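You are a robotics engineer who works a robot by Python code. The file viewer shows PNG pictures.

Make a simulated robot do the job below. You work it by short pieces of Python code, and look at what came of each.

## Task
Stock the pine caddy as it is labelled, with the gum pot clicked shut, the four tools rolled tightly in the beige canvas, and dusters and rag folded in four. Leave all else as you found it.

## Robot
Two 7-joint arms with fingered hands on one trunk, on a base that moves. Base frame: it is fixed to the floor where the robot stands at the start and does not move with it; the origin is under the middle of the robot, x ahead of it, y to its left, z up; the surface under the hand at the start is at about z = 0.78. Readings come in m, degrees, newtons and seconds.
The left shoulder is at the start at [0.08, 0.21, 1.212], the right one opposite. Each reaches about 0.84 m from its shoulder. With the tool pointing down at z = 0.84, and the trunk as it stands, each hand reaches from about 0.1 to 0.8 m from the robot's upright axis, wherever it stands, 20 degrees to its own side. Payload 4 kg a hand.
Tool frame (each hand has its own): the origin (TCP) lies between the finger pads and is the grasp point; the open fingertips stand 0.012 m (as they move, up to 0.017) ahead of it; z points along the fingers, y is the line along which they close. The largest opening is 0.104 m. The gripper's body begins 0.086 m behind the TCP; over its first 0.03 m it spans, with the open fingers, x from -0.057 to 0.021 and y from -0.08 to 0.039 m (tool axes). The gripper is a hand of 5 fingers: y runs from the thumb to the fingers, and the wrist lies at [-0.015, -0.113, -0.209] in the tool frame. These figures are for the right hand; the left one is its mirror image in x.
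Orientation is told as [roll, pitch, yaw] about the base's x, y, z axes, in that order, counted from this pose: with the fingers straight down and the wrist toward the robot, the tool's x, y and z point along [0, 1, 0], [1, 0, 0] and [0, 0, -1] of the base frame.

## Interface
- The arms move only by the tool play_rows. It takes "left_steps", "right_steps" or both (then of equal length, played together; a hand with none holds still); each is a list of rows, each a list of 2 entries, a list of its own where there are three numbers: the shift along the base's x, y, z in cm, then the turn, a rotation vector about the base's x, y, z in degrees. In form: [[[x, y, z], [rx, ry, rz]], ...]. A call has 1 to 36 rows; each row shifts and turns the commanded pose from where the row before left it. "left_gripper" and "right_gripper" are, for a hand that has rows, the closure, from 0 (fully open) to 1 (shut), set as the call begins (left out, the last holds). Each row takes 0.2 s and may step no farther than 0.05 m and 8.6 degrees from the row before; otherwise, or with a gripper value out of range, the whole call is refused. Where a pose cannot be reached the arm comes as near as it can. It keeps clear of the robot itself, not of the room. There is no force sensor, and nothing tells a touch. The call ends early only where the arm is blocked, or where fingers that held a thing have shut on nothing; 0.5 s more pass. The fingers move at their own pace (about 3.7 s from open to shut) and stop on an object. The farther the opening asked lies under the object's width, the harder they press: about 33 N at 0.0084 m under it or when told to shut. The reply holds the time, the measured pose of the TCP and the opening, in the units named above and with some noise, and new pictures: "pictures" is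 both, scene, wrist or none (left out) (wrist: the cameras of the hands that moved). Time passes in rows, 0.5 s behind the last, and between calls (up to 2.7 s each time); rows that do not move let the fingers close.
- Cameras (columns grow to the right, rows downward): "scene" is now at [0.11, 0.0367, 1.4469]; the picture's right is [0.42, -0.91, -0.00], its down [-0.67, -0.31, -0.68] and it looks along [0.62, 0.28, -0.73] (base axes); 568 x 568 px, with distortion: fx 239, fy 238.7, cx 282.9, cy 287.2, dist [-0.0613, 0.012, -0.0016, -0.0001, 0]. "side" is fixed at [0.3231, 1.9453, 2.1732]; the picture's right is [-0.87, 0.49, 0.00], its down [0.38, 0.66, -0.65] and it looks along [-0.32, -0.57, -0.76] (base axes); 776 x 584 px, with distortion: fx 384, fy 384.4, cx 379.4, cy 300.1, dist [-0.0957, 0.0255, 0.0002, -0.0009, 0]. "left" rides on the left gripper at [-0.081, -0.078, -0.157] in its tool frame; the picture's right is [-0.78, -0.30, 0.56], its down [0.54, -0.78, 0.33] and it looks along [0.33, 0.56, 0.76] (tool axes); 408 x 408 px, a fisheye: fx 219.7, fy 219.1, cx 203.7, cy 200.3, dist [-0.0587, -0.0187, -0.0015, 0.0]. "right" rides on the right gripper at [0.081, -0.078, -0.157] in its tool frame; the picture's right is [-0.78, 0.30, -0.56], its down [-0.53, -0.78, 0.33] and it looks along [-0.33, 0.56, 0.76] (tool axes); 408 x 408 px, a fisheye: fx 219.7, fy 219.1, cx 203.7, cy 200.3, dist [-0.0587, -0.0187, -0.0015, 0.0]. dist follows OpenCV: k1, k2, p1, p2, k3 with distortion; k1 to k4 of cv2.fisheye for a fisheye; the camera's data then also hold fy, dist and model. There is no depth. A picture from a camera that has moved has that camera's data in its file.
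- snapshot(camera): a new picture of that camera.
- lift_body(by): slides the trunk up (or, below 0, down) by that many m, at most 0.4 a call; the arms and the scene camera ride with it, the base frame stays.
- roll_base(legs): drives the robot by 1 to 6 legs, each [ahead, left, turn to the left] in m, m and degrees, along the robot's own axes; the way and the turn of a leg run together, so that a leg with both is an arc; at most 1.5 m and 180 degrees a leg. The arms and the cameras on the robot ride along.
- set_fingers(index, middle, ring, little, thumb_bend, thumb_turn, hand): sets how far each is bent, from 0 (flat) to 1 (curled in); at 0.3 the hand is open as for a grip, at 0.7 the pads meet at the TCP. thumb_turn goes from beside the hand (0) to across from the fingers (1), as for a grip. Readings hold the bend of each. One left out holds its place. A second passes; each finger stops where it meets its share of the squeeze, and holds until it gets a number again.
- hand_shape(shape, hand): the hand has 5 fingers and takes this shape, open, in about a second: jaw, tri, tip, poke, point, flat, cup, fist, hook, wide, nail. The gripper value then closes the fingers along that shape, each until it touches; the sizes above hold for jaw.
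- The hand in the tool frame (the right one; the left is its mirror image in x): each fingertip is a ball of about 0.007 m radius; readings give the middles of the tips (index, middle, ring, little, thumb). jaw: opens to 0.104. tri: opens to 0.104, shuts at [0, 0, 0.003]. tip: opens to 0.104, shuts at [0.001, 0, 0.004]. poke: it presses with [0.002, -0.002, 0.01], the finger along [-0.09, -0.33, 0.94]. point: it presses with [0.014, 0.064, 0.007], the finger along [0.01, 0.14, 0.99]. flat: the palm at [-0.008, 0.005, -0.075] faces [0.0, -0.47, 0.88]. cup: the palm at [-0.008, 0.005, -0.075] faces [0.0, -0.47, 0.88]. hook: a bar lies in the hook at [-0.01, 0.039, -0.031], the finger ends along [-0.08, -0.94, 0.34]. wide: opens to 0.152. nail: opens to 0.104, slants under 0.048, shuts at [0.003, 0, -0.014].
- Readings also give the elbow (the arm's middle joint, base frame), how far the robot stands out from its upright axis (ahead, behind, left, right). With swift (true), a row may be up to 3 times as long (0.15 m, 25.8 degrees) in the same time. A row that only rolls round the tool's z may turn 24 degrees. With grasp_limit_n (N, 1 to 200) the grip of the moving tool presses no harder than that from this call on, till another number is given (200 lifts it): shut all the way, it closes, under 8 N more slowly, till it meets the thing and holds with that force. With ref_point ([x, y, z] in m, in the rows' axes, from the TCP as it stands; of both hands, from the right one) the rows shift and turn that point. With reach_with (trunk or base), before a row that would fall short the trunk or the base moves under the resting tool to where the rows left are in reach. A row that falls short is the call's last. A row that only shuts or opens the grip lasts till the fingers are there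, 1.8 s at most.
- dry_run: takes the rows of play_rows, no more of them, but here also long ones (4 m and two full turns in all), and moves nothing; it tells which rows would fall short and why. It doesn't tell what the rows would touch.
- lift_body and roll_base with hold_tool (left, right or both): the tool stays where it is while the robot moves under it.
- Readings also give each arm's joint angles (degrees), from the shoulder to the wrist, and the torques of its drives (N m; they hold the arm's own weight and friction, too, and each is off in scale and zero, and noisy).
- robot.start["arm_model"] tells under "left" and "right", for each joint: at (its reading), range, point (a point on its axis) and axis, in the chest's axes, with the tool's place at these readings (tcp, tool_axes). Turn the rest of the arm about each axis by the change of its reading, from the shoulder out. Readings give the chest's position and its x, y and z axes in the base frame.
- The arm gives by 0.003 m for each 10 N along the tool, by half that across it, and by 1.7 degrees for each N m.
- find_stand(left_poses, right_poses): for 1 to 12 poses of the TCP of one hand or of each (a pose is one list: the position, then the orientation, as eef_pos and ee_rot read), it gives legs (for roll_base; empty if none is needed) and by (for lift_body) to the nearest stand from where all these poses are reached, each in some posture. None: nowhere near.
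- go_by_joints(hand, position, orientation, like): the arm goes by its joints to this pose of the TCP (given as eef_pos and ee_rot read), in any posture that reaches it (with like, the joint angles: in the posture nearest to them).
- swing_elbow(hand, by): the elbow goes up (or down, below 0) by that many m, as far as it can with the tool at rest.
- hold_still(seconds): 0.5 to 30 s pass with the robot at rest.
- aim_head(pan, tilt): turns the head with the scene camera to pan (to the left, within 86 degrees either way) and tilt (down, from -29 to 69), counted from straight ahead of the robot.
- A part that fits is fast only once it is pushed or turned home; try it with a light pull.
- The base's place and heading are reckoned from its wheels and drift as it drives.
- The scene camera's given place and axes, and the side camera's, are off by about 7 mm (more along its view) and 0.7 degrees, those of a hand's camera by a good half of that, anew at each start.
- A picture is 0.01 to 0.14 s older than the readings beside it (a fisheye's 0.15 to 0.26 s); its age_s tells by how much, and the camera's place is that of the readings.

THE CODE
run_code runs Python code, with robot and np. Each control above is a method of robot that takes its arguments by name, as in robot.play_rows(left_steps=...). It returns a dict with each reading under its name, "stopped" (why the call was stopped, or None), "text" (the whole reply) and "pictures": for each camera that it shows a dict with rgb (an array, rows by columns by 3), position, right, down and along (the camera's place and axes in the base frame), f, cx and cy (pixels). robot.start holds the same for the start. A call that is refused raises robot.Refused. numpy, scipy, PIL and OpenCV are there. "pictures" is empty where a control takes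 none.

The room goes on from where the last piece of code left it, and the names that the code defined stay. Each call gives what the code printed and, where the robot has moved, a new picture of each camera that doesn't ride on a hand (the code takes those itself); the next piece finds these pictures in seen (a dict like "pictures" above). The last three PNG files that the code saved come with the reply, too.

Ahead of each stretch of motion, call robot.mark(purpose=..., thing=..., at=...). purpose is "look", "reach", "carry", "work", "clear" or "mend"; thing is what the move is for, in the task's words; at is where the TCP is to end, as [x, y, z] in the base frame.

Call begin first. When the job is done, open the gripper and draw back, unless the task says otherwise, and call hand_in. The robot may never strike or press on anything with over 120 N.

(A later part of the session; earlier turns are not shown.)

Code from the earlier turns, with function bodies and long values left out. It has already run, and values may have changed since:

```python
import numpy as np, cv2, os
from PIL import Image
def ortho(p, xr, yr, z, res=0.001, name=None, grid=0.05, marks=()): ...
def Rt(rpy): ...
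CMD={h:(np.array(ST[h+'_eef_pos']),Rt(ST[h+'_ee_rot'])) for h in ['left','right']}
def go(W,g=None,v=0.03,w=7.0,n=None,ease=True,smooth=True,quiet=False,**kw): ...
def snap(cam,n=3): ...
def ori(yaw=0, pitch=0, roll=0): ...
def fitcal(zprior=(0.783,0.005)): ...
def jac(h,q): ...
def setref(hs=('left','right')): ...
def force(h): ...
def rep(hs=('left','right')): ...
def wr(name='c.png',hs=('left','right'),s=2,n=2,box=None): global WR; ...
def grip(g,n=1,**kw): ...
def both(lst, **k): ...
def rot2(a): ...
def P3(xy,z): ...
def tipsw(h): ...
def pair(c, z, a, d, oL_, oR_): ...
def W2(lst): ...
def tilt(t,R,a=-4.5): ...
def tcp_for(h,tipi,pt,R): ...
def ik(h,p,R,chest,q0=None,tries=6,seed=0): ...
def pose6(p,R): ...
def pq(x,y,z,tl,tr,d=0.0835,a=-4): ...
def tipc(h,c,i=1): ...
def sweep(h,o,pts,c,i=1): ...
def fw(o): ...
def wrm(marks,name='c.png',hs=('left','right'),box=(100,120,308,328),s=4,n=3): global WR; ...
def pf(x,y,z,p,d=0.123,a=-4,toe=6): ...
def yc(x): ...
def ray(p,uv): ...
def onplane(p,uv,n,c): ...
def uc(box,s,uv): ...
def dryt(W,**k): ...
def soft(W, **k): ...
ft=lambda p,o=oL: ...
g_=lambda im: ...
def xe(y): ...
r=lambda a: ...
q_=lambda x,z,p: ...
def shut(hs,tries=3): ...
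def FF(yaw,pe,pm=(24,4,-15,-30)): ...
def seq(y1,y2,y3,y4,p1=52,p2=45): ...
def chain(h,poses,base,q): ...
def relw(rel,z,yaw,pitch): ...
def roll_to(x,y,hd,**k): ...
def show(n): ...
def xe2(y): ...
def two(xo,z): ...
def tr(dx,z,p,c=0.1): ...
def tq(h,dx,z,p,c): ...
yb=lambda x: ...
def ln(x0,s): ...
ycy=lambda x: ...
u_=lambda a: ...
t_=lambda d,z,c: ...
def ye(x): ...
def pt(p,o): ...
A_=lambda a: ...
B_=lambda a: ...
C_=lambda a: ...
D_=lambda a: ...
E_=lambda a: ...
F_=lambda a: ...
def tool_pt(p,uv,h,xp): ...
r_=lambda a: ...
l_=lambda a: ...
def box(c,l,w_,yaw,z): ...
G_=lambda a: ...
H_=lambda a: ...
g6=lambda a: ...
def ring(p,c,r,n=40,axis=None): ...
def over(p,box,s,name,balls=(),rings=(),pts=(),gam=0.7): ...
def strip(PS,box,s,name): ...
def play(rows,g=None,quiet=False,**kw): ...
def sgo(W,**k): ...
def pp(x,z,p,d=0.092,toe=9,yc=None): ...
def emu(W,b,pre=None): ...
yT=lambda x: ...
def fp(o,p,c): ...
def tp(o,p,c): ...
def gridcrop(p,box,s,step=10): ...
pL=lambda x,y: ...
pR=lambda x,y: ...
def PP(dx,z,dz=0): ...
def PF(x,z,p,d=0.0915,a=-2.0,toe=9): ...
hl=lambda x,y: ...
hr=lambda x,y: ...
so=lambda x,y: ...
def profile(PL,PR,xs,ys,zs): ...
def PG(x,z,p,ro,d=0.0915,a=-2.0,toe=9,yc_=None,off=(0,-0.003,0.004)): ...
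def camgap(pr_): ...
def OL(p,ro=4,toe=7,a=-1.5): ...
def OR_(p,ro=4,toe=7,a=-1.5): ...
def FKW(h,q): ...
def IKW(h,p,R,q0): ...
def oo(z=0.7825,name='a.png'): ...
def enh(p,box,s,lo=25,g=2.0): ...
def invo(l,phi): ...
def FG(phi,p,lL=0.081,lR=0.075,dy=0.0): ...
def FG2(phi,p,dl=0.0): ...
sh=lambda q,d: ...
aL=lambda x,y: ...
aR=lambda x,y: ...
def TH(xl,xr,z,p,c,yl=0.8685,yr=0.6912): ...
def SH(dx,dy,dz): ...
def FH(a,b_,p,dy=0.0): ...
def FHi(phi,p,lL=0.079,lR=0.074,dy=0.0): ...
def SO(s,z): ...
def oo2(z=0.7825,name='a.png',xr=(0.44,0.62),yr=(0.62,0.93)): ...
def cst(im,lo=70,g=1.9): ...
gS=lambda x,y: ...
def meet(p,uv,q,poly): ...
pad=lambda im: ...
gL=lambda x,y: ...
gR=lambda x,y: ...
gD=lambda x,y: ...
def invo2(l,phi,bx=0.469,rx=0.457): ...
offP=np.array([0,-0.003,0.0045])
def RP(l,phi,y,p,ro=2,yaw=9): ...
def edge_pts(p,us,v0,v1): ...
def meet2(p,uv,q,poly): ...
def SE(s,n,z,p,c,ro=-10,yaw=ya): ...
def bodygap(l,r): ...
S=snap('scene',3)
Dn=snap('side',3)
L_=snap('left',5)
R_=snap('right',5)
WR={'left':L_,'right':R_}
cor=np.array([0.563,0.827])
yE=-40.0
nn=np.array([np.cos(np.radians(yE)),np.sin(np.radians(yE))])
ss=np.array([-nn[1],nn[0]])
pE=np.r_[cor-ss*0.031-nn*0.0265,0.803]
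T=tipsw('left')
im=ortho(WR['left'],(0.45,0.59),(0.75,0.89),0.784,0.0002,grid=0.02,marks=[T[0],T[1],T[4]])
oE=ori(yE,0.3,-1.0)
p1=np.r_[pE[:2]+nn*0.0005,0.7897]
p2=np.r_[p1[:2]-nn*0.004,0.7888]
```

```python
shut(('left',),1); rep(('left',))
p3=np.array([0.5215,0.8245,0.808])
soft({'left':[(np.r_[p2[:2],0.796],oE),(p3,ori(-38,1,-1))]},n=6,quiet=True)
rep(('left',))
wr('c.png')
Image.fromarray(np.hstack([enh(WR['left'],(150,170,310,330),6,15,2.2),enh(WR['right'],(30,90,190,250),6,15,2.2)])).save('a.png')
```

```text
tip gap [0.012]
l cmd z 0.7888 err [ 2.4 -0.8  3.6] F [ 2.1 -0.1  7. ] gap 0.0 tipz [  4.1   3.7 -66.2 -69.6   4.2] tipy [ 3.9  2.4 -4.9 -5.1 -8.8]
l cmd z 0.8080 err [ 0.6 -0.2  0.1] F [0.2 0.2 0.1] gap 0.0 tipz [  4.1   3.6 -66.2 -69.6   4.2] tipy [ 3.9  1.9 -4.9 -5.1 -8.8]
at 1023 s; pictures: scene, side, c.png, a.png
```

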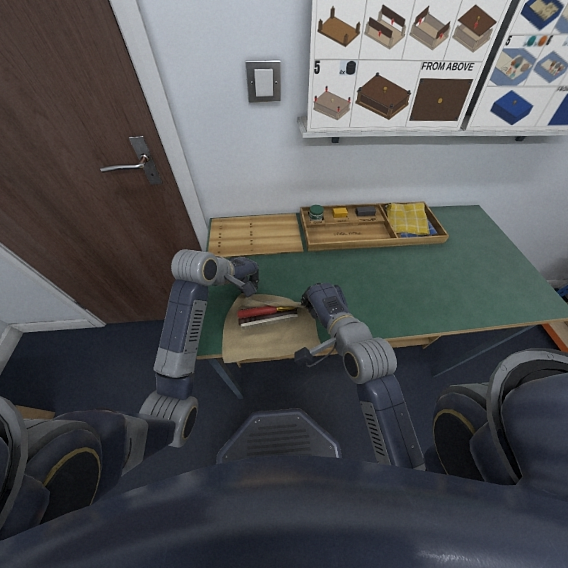

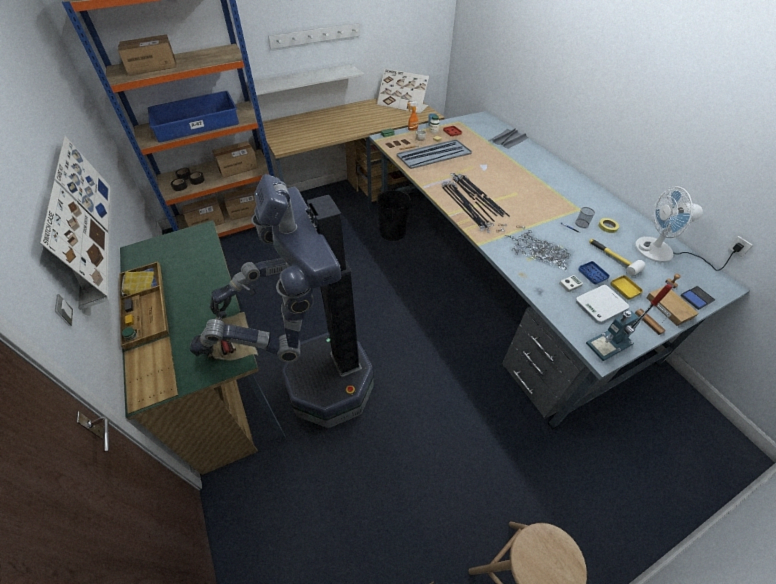

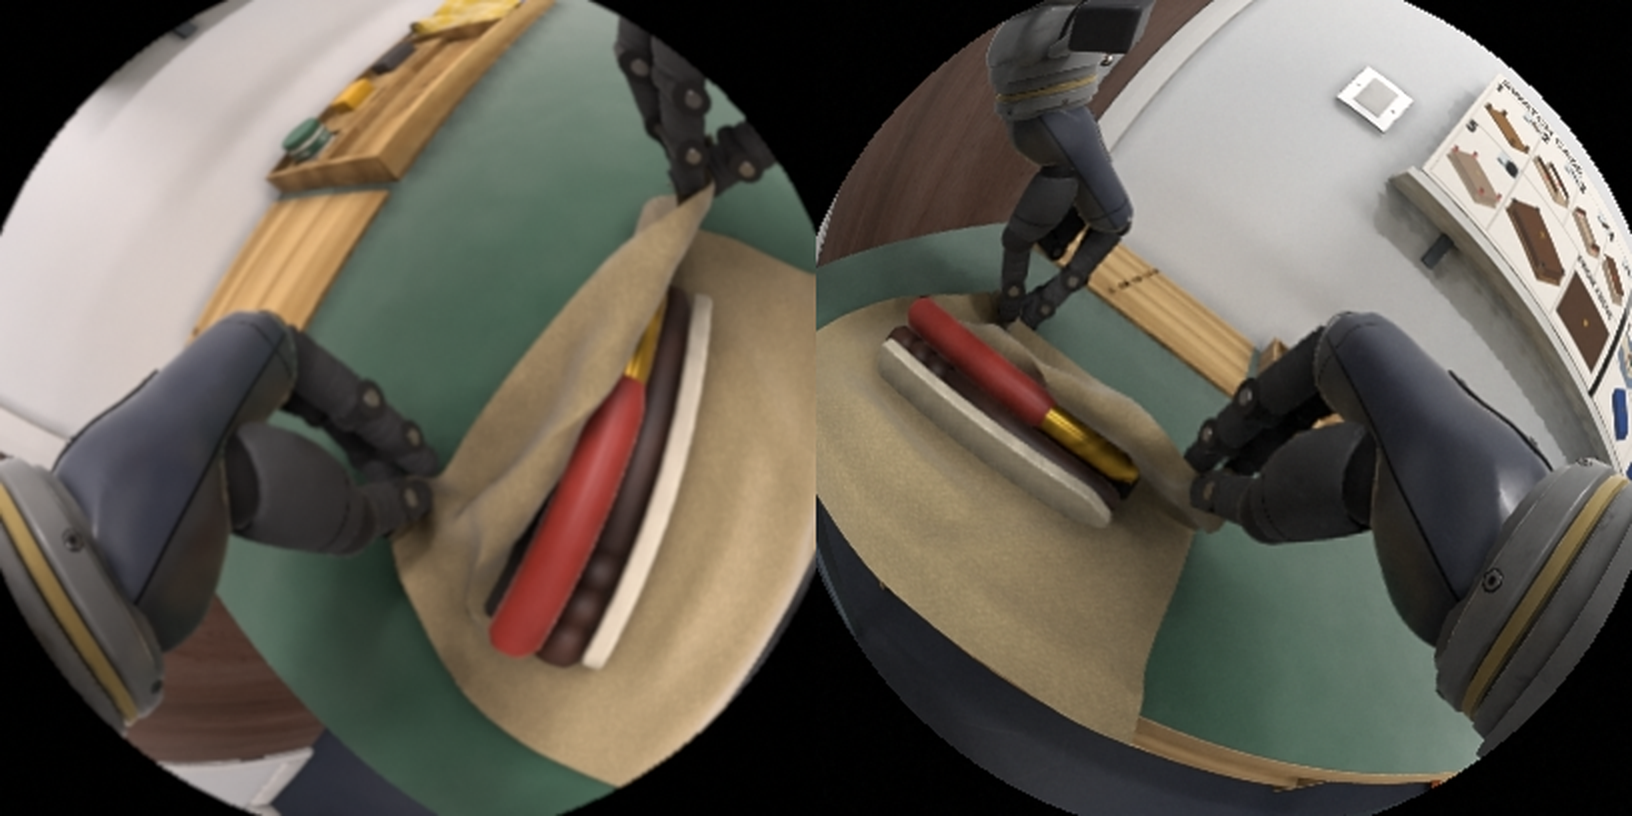

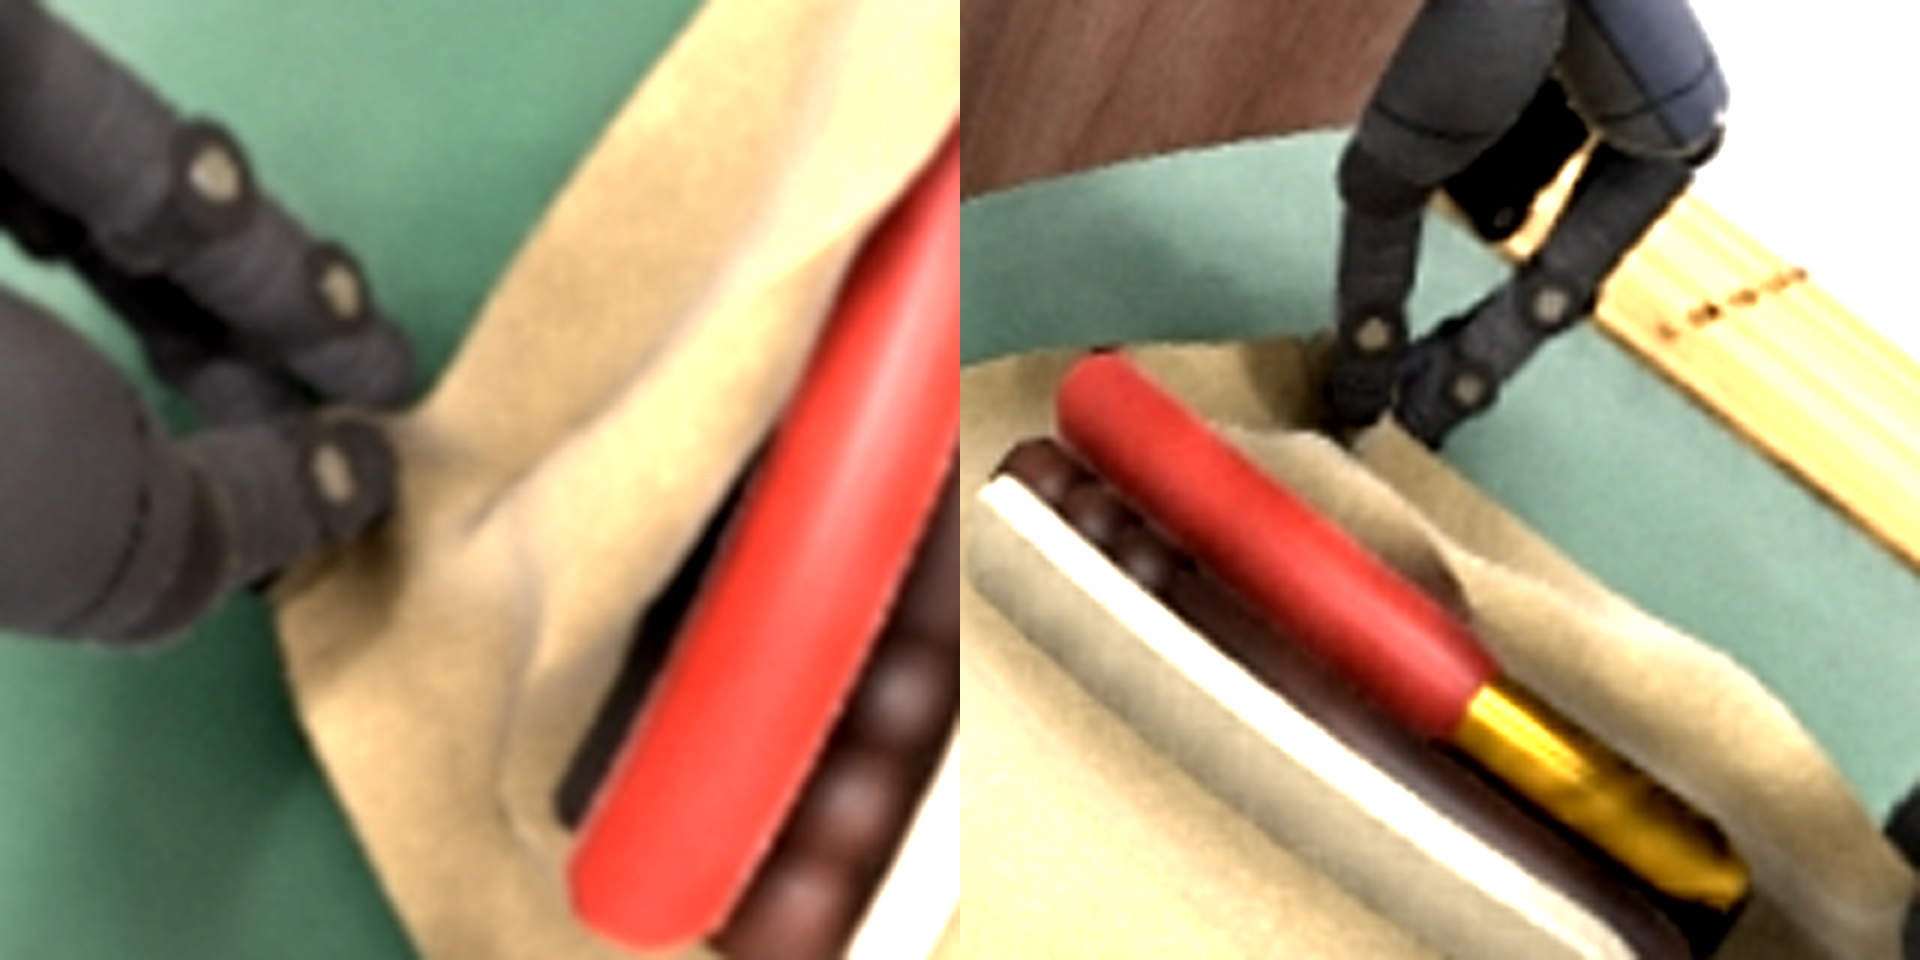

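```python
def LP(l,phi,y,p,ro=-2,yaw=-9):
    a=invo2(l,phi,0.460,0.449); R=ori(yaw,p,ro); return (np.array([a[0],y,a[1]])-R@offP,R)
robot.mark(purpose='work',thing='beige canvas, far flap',at=[0.45,0.866,0.863])
r0=CMD['right']
Wb=W2([((np.array([0.521,0.835,0.832]),ori(-32,3,-1)),r0),(LP(0.086,72,0.852,8,yaw=-22),r0),(LP(0.087,110,0.866,20,yaw=-11),r0)])
print([np.round(l[0],4) for l in Wb['left']],[camgap(p) for p in zip(Wb['left'],Wb['right'])])
sgo({'left':Wb['left']},v=0.006,w=3.5)
wr('c.png'); S=snap('scene',3); Dn=snap('side',3)
Image.fromarray(np.hstack([gridcrop(S,(220,270,320,340),10),gridcrop(Dn,(190,305,260,375),10)])).save('a.png')
```

```text
[array([0.521, 0.835, 0.832]), array([0.4945, 0.8513, 0.8633]), array([0.4478, 0.8659, 0.8641])] [np.float64(0.1624), np.float64(0.148), np.float64(0.1019)]
left pos [0.4484, 0.8653, 0.8641] rot [-2.0, -19.9, -11.2] gap 0.0 err mm [ 0.6 -0.6  0. ] q [-9.3, -8.8, -14.3, 131.1, -13.7, -66.6, 13.4] tq [-0.08, 2.38, 0.25, 5.53, -0.19, 1.27, -0.02]
at 1028 s; pictures: scene, side, c.png, a.png
```

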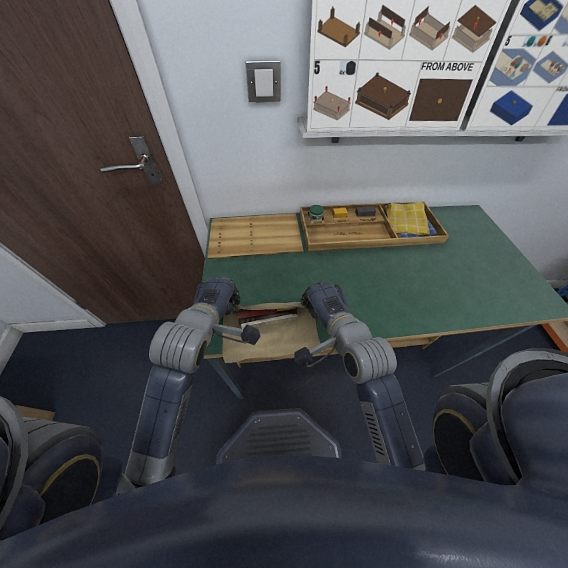

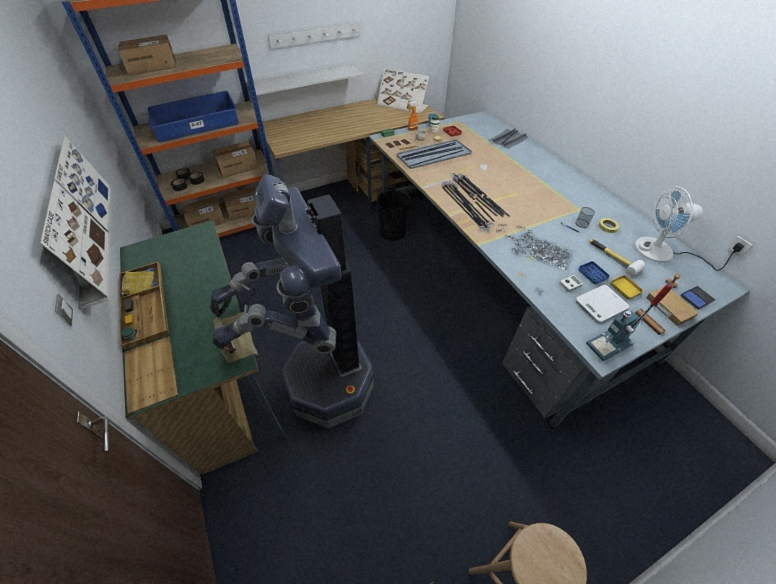

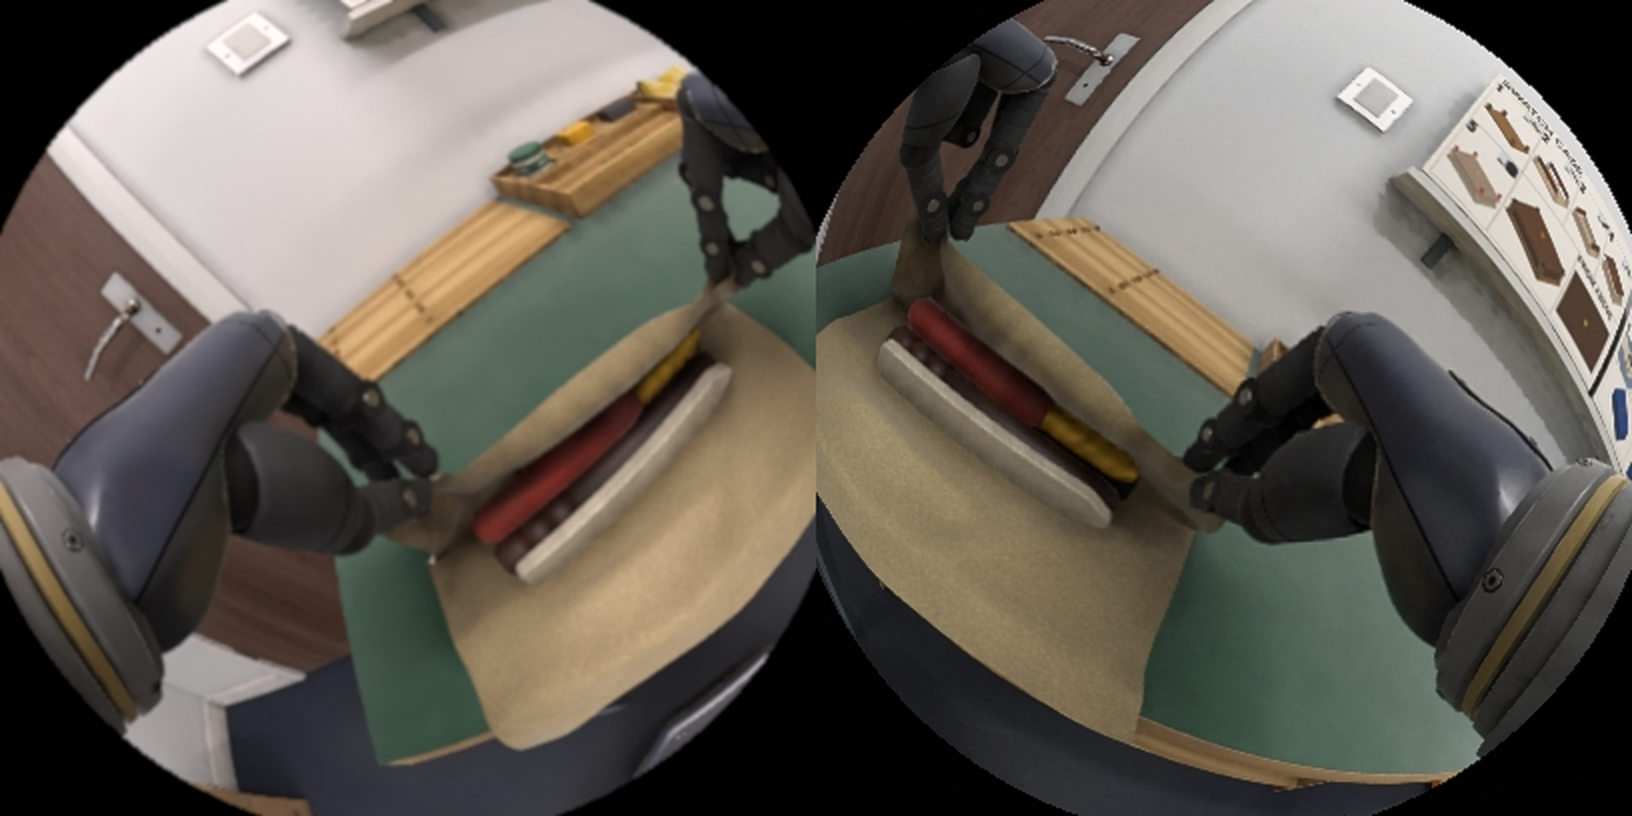

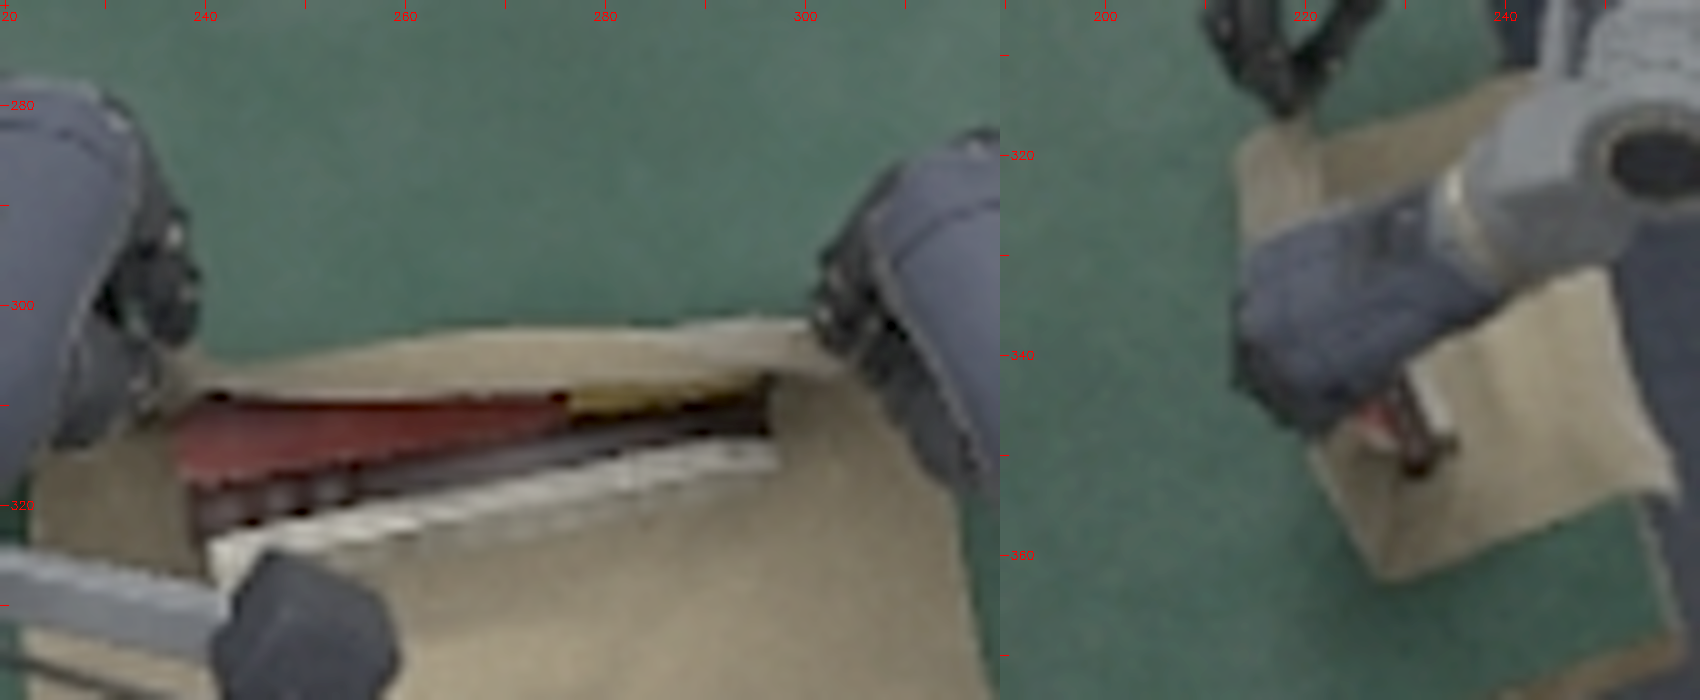

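```python
Wb=W2([(LP(0.087,135,0.872,30,-3,-9),RP(0.091,147,0.673,34,3,8)),(LP(0.087,160,0.876,42,-4,-9),RP(0.092,163,0.672,43,4,7)),(LP(0.088,180,0.877,52,-4,-9),RP(0.093,181,0.672,52,4,7))])
print([np.round(l[0],4) for l in Wb['left']],[np.round(l[0],4) for l in Wb['right']],[camgap(p) for p in zip(Wb['left'],Wb['right'])])
print(dryt(Wb))
try:
    print(emu(Wb,(0.0277,0.803,1.137)))
except Exception as e: print(e)
```

```text
[array([0.4279, 0.8722, 0.8525]), array([0.4176, 0.8764, 0.8381]), array([0.4135, 0.8776, 0.8259])] [array([0.4268, 0.6728, 0.8481]), array([0.4201, 0.6716, 0.8377]), array([0.4165, 0.6715, 0.8253])] [np.float64(0.1017), np.float64(0.1131), np.float64(0.1168)]
every row is in reach
every row is in reach
at 1028 s; pictures: scene, side
```

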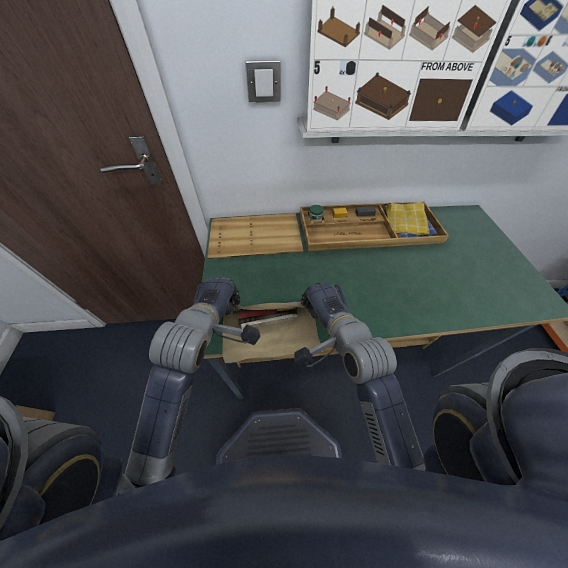

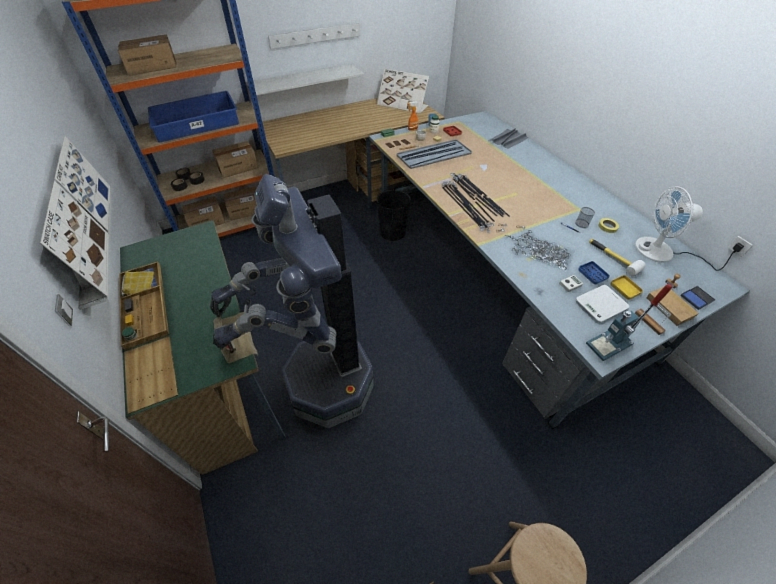

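```python
robot.mark(purpose='work',thing='beige canvas, far flap over the four tools',at=[0.4135,0.8776,0.826])
go(Wb,v=0.005,w=3)
wr('c.png'); S=snap('scene',3); Dn=snap('side',3)
Image.fromarray(np.hstack([gridcrop(S,(215,280,325,350),10),gridcrop(Dn,(195,305,265,375),10)])).save('a.png')
```

```text
left pos [0.4119, 0.8752, 0.8262] rot [-4.3, -52.1, -9.1] gap 0.0 err mm [-1.6 -2.4  0.3] q [15.9, -45.8, -18.0, 115.2, -38.3, 19.6, 26.1] tq [0.81, -2.62, 1.05, 7.43, 0.38, 0.7, -0.15]
right pos [0.4154, 0.6721, 0.8255] rot [4.0, -52.2, 7.3] gap 0.0 err mm [-1.1  0.6  0.2] q [-14.4, -38.4, -2.3, 114.8, 10.8, 13.1, -9.5] tq [1.47, -1.59, 1.48, 6.42, 0.03, 1.38, -0.28]
at 1031 s; pictures: scene, side, c.png, a.png
```

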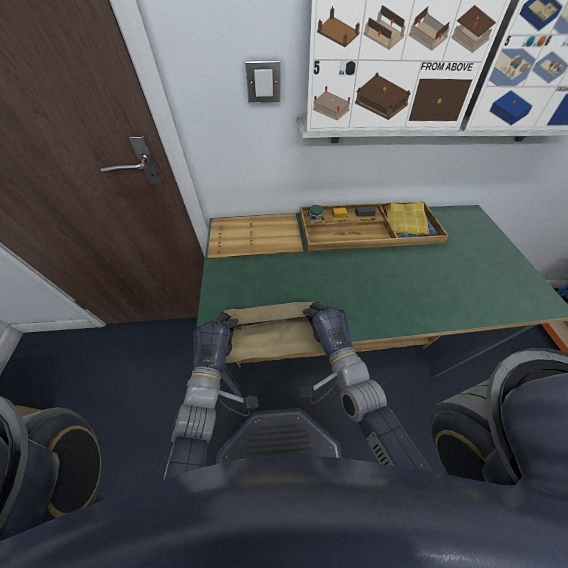

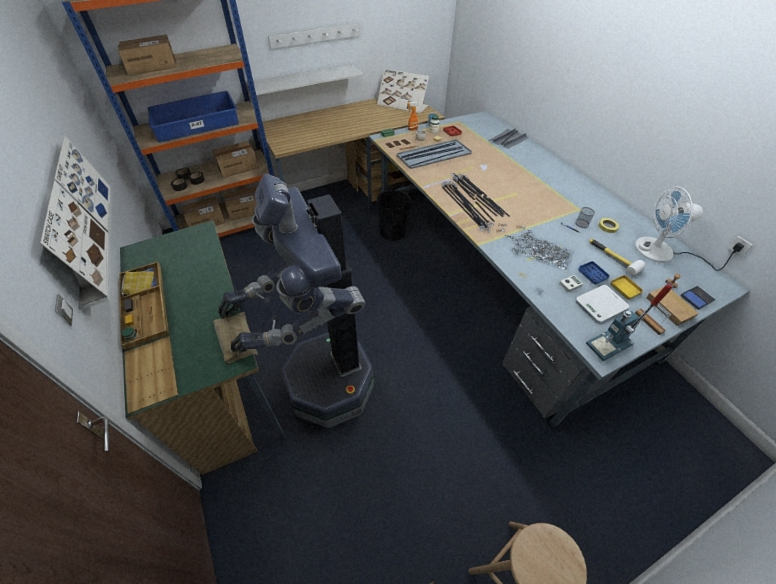

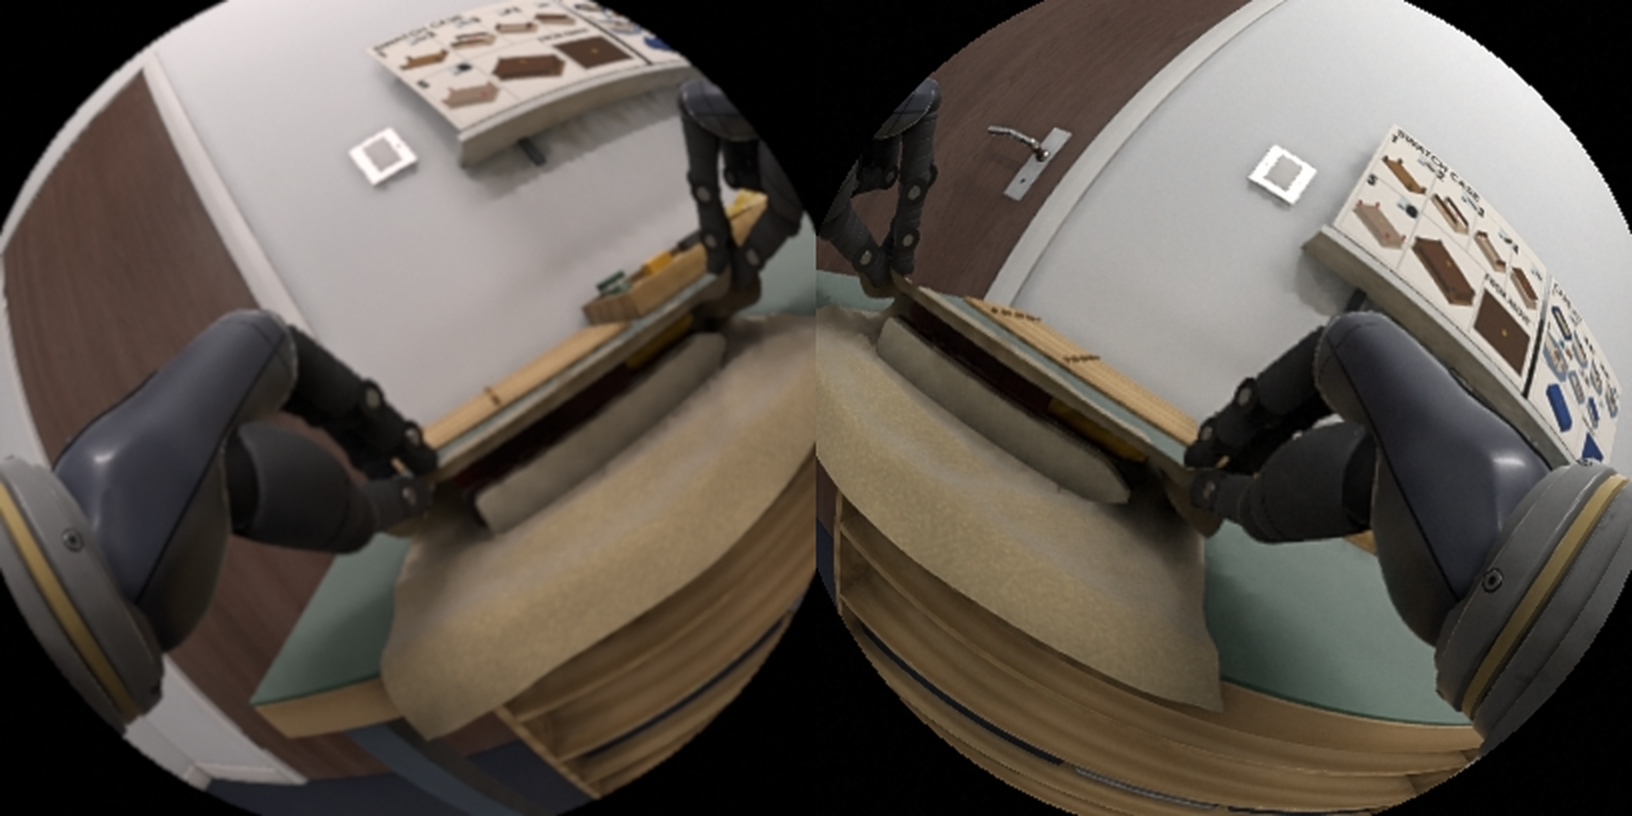

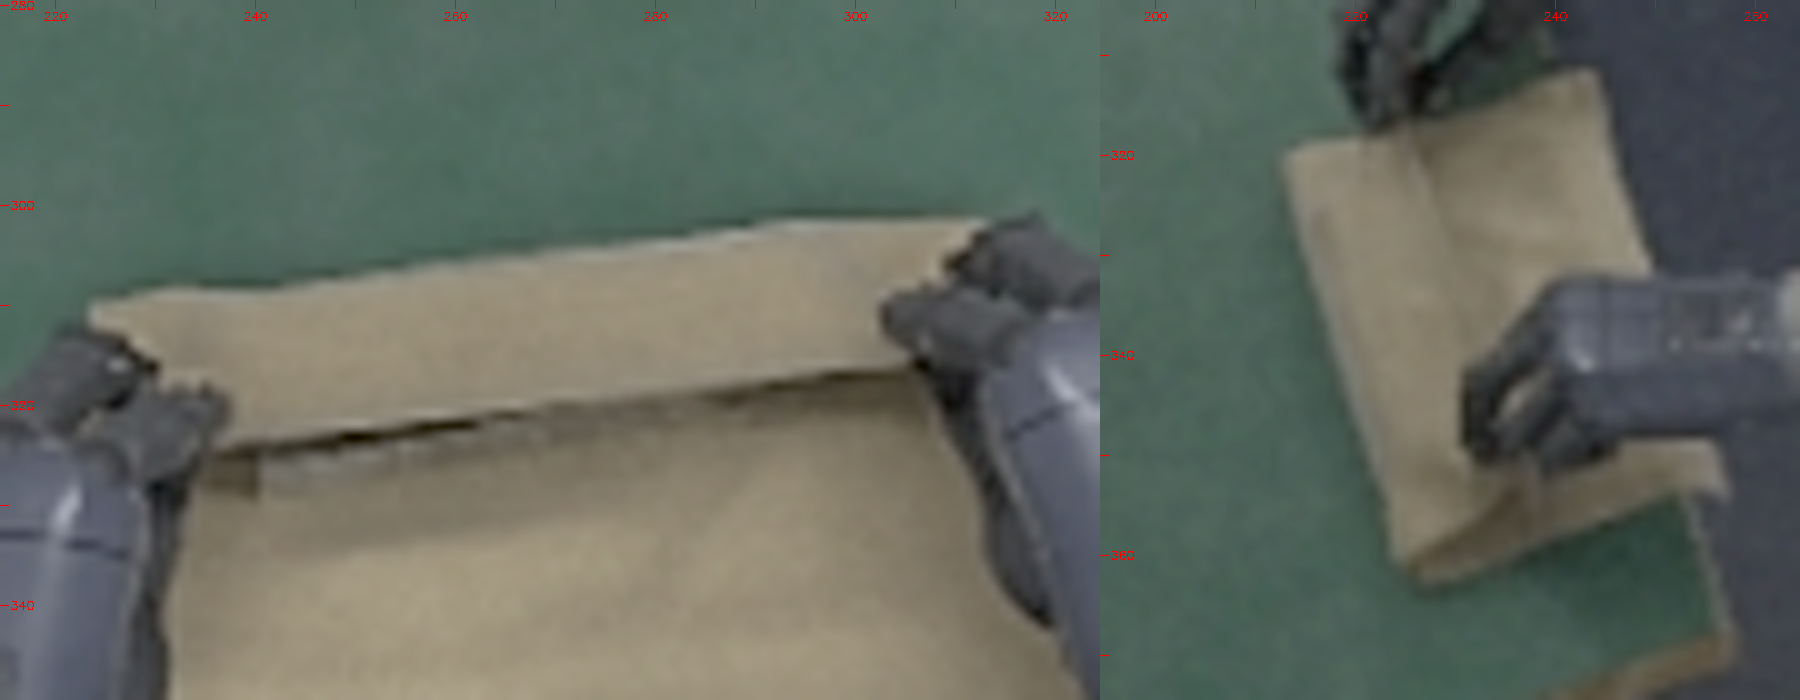

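```python
wr('c.png',n=5); L_,R_=WR['left'],WR['right']
a=np.hstack([gridcrop(L_,(190,130,390,330),4.7),gridcrop(R_,(15,120,215,320),4.7)])
Image.fromarray(np.clip(a.astype(float)*1.35,0,255).astype(np.uint8)).save('a.png')
A=ortho(S,(0.30,0.52),(0.62,0.94),0.784,0.0004,grid=0.02); B=ortho(S,(0.30,0.52),(0.62,0.94),0.805,0.0004,grid=0.02)
Image.fromarray(cst(np.hstack([A,B]),50,1.7)).save('b.png')
print(np.round(tipsw('left'),4),np.round(tipsw('right'),4))
```

```text
[[0.4148 0.8634 0.8271]
 [0.4165 0.882  0.8257]
 [0.3636 0.913  0.8617]
 [0.3636 0.926  0.8631]
 [0.409  0.874  0.8183]] [[0.4187 0.6829 0.8272]
 [0.423  0.6642 0.8232]
 [0.3671 0.6361 0.8609]
 [0.3634 0.6233 0.863 ]
 [0.4135 0.6738 0.8169]]
at 1031 s; pictures: c.png, a.png, b.png
```

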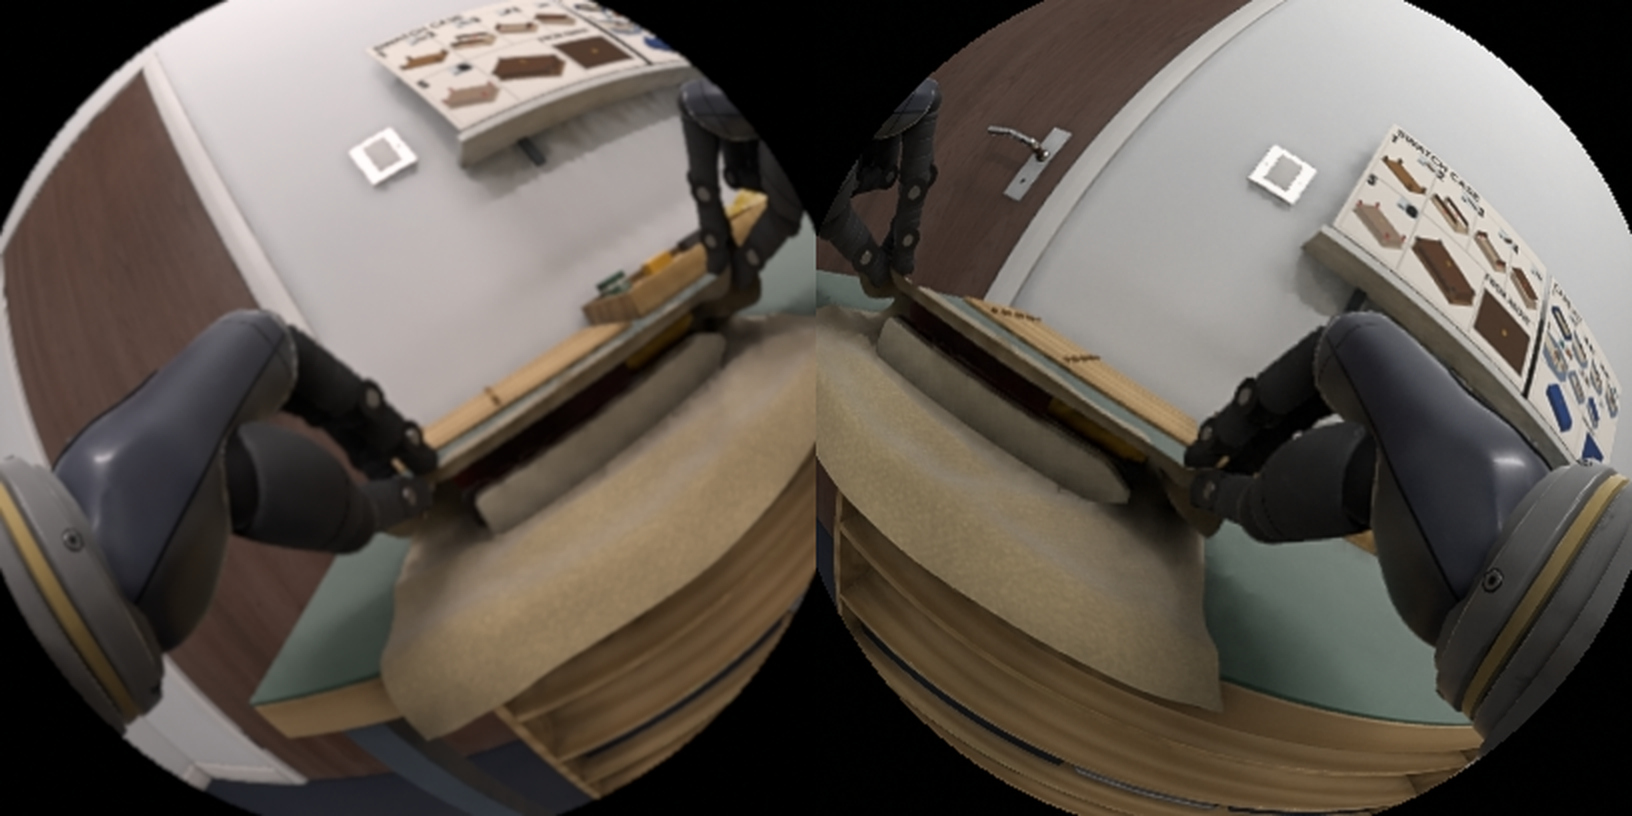

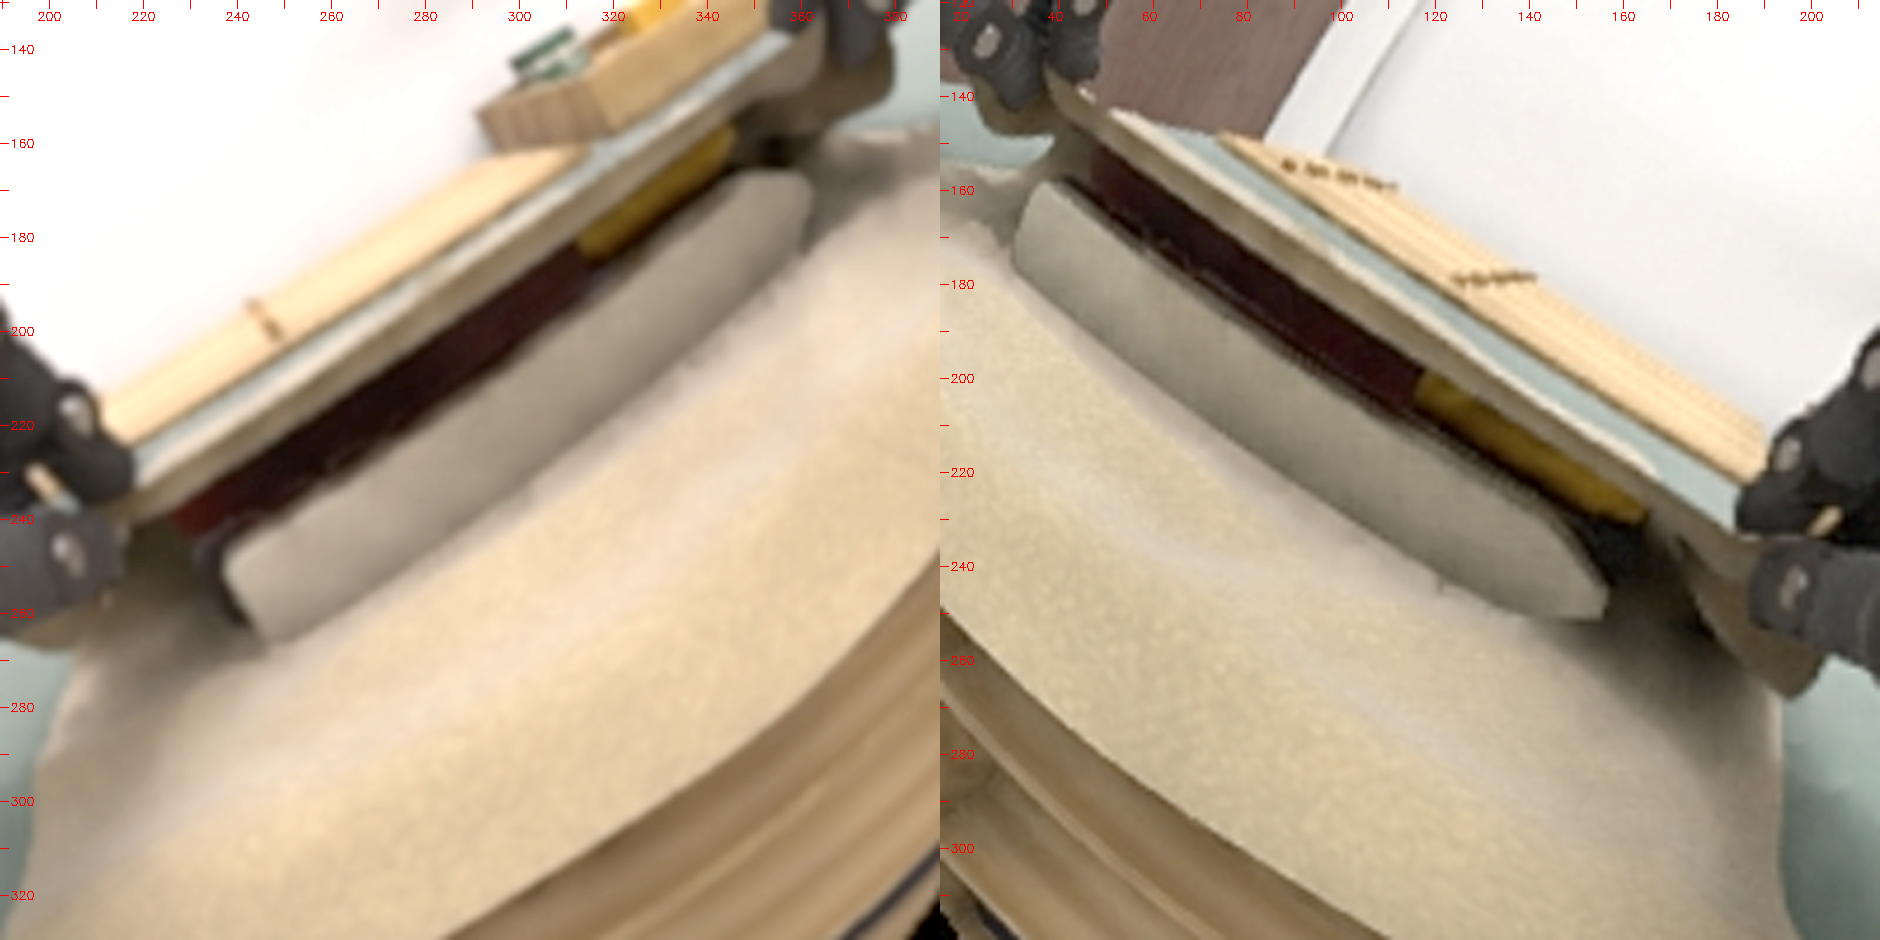

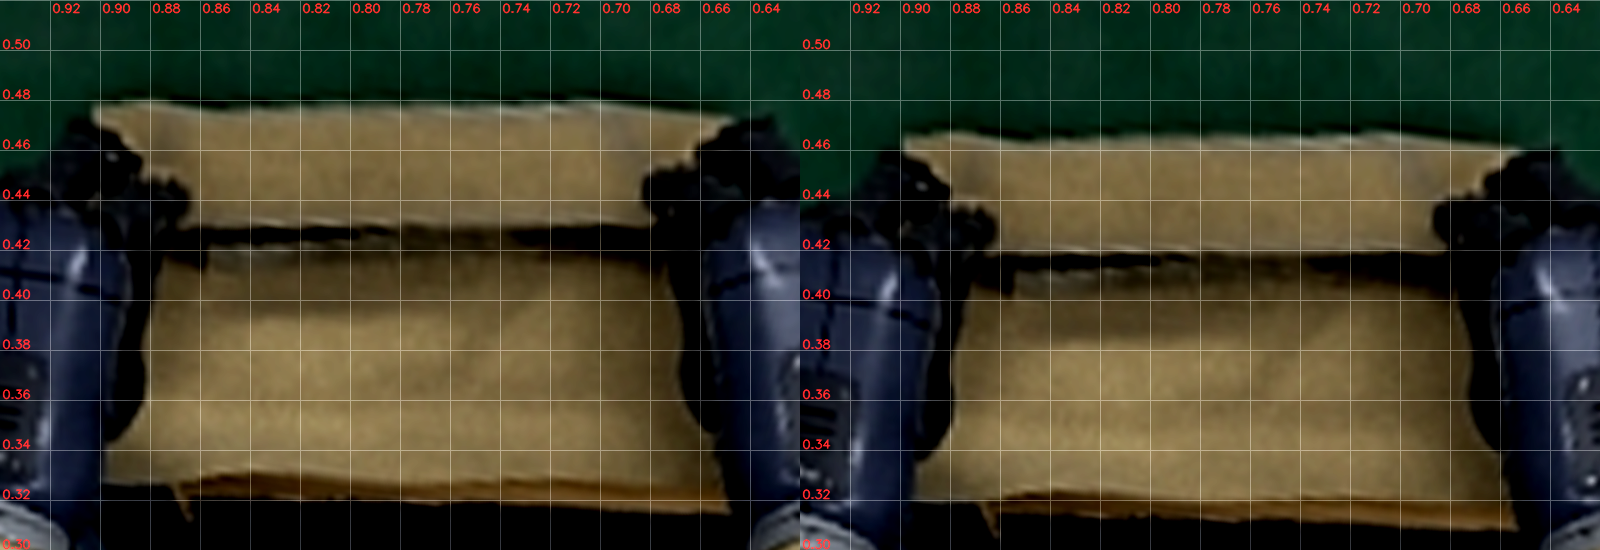

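```python
def pinchpt(h): return CMD[h][0]+CMD[h][1]@offP
aL=pinchpt('left')+np.array([0.0015,0,-0.011]); aR=pinchpt('right')+np.array([0.002,0,-0.013])
RL=ori(-9,60,-4); RR=ori(7,60,4)
Wb=W2([((aL-RL@offP,RL),(aR-RR@offP,RR))])
sgo(Wb,n=5)
robot.mark(purpose='clear',thing='beige canvas, far flap',at=[0.375,0.88,0.815])
grip({'left':0.8,'right':0.8},n=3)
wr('c.png',n=3); L_,R_=WR['left'],WR['right']
a=np.hstack([gridcrop(L_,(190,130,390,330),4.7),gridcrop(R_,(15,120,215,320),4.7)])
Image.fromarray(np.clip(a.astype(float)*1.25,0,255).astype(np.uint8)).save('a.png')
print(np.round(tipsw('left'),4),np.round(tipsw('right'),4))
```

```text
Traceback (most recent call last):
  File "code80", line 4, in dryt
    with contextlib.redirect_stdout(b): dry(W,**k)
                                        ~~~^^^^^^^
  File "code8", line 55, in dry
    rows=plan(W,v=0.045,w=8,ease=False,**k); n=len(next(iter(rows.values())))
  File "code8", line 20, in plan
    D={h:dense(h,W[h]) for h in W}
         ~~~~~^^^^^^^^
  File "code8", line 16, in dense
    for w in wps: Rs.append(Rs[-1] if w[1] is None else RR(w[1]))
                                                        ~~^^^^^^
TypeError: 'numpy.ndarray' object is not callable
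at 1031 s; pictures: none, as the robot has not moved
```

```python
oRR_=ori(7,60,4); oLL_=ori(-9,60,-4)
def RR(o): 
    o=np.asarray(o,float); return o if o.shape==(3,3) else Rt(o)
Wb=W2([((aL-oLL_@offP,oLL_),(aR-oRR_@offP,oRR_))])
sgo(Wb,n=5)
robot.mark(purpose='clear',thing='beige canvas, far flap',at=[0.375,0.88,0.815])
grip({'left':0.8,'right':0.8},n=3)
wr('c.png',n=3); L_,R_=WR['left'],WR['right']
a=np.hstack([gridcrop(L_,(190,130,390,330),4.7),gridcrop(R_,(15,120,215,320),4.7)])
Image.fromarray(np.clip(a.astype(float)*1.25,0,255).astype(np.uint8)).save('a.png')
print(np.round(tipsw('left'),4),np.round(tipsw('right'),4))
```

```text
left pos [0.4131, 0.8755, 0.8156] rot [-4.4, -59.9, -8.8] gap 0.0 err mm [-1.2 -2.2  1. ] q [19.8, -44.1, -17.3, 106.3, -31.7, 34.3, 18.9] tq [1.53, -3.58, 0.13, 6.6, 0.59, 1.12, -0.21]
right pos [0.4162, 0.6729, 0.8123] rot [3.5, -60.2, 7.8] gap 0.0 err mm [-1.6  1.5  0.3] q [-17.7, -36.4, -1.0, 105.1, 9.5, 28.9, -7.8] tq [1.0, -1.72, 1.44, 6.35, 0.12, 1.3, -0.2]
[[0.4242 0.8665 0.8288]
 [0.4281 0.8836 0.8287]
 [0.3693 0.9133 0.8356]
 [0.3655 0.9259 0.8386]
 [0.407  0.8783 0.7972]] [[0.4284 0.6824 0.826 ]
 [0.4317 0.6661 0.8252]
 [0.3737 0.6372 0.8322]
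 [0.3677 0.6256 0.8348]
 [0.4109 0.6713 0.7938]]
at 1036 s; pictures: scene, side, c.png, a.png
```

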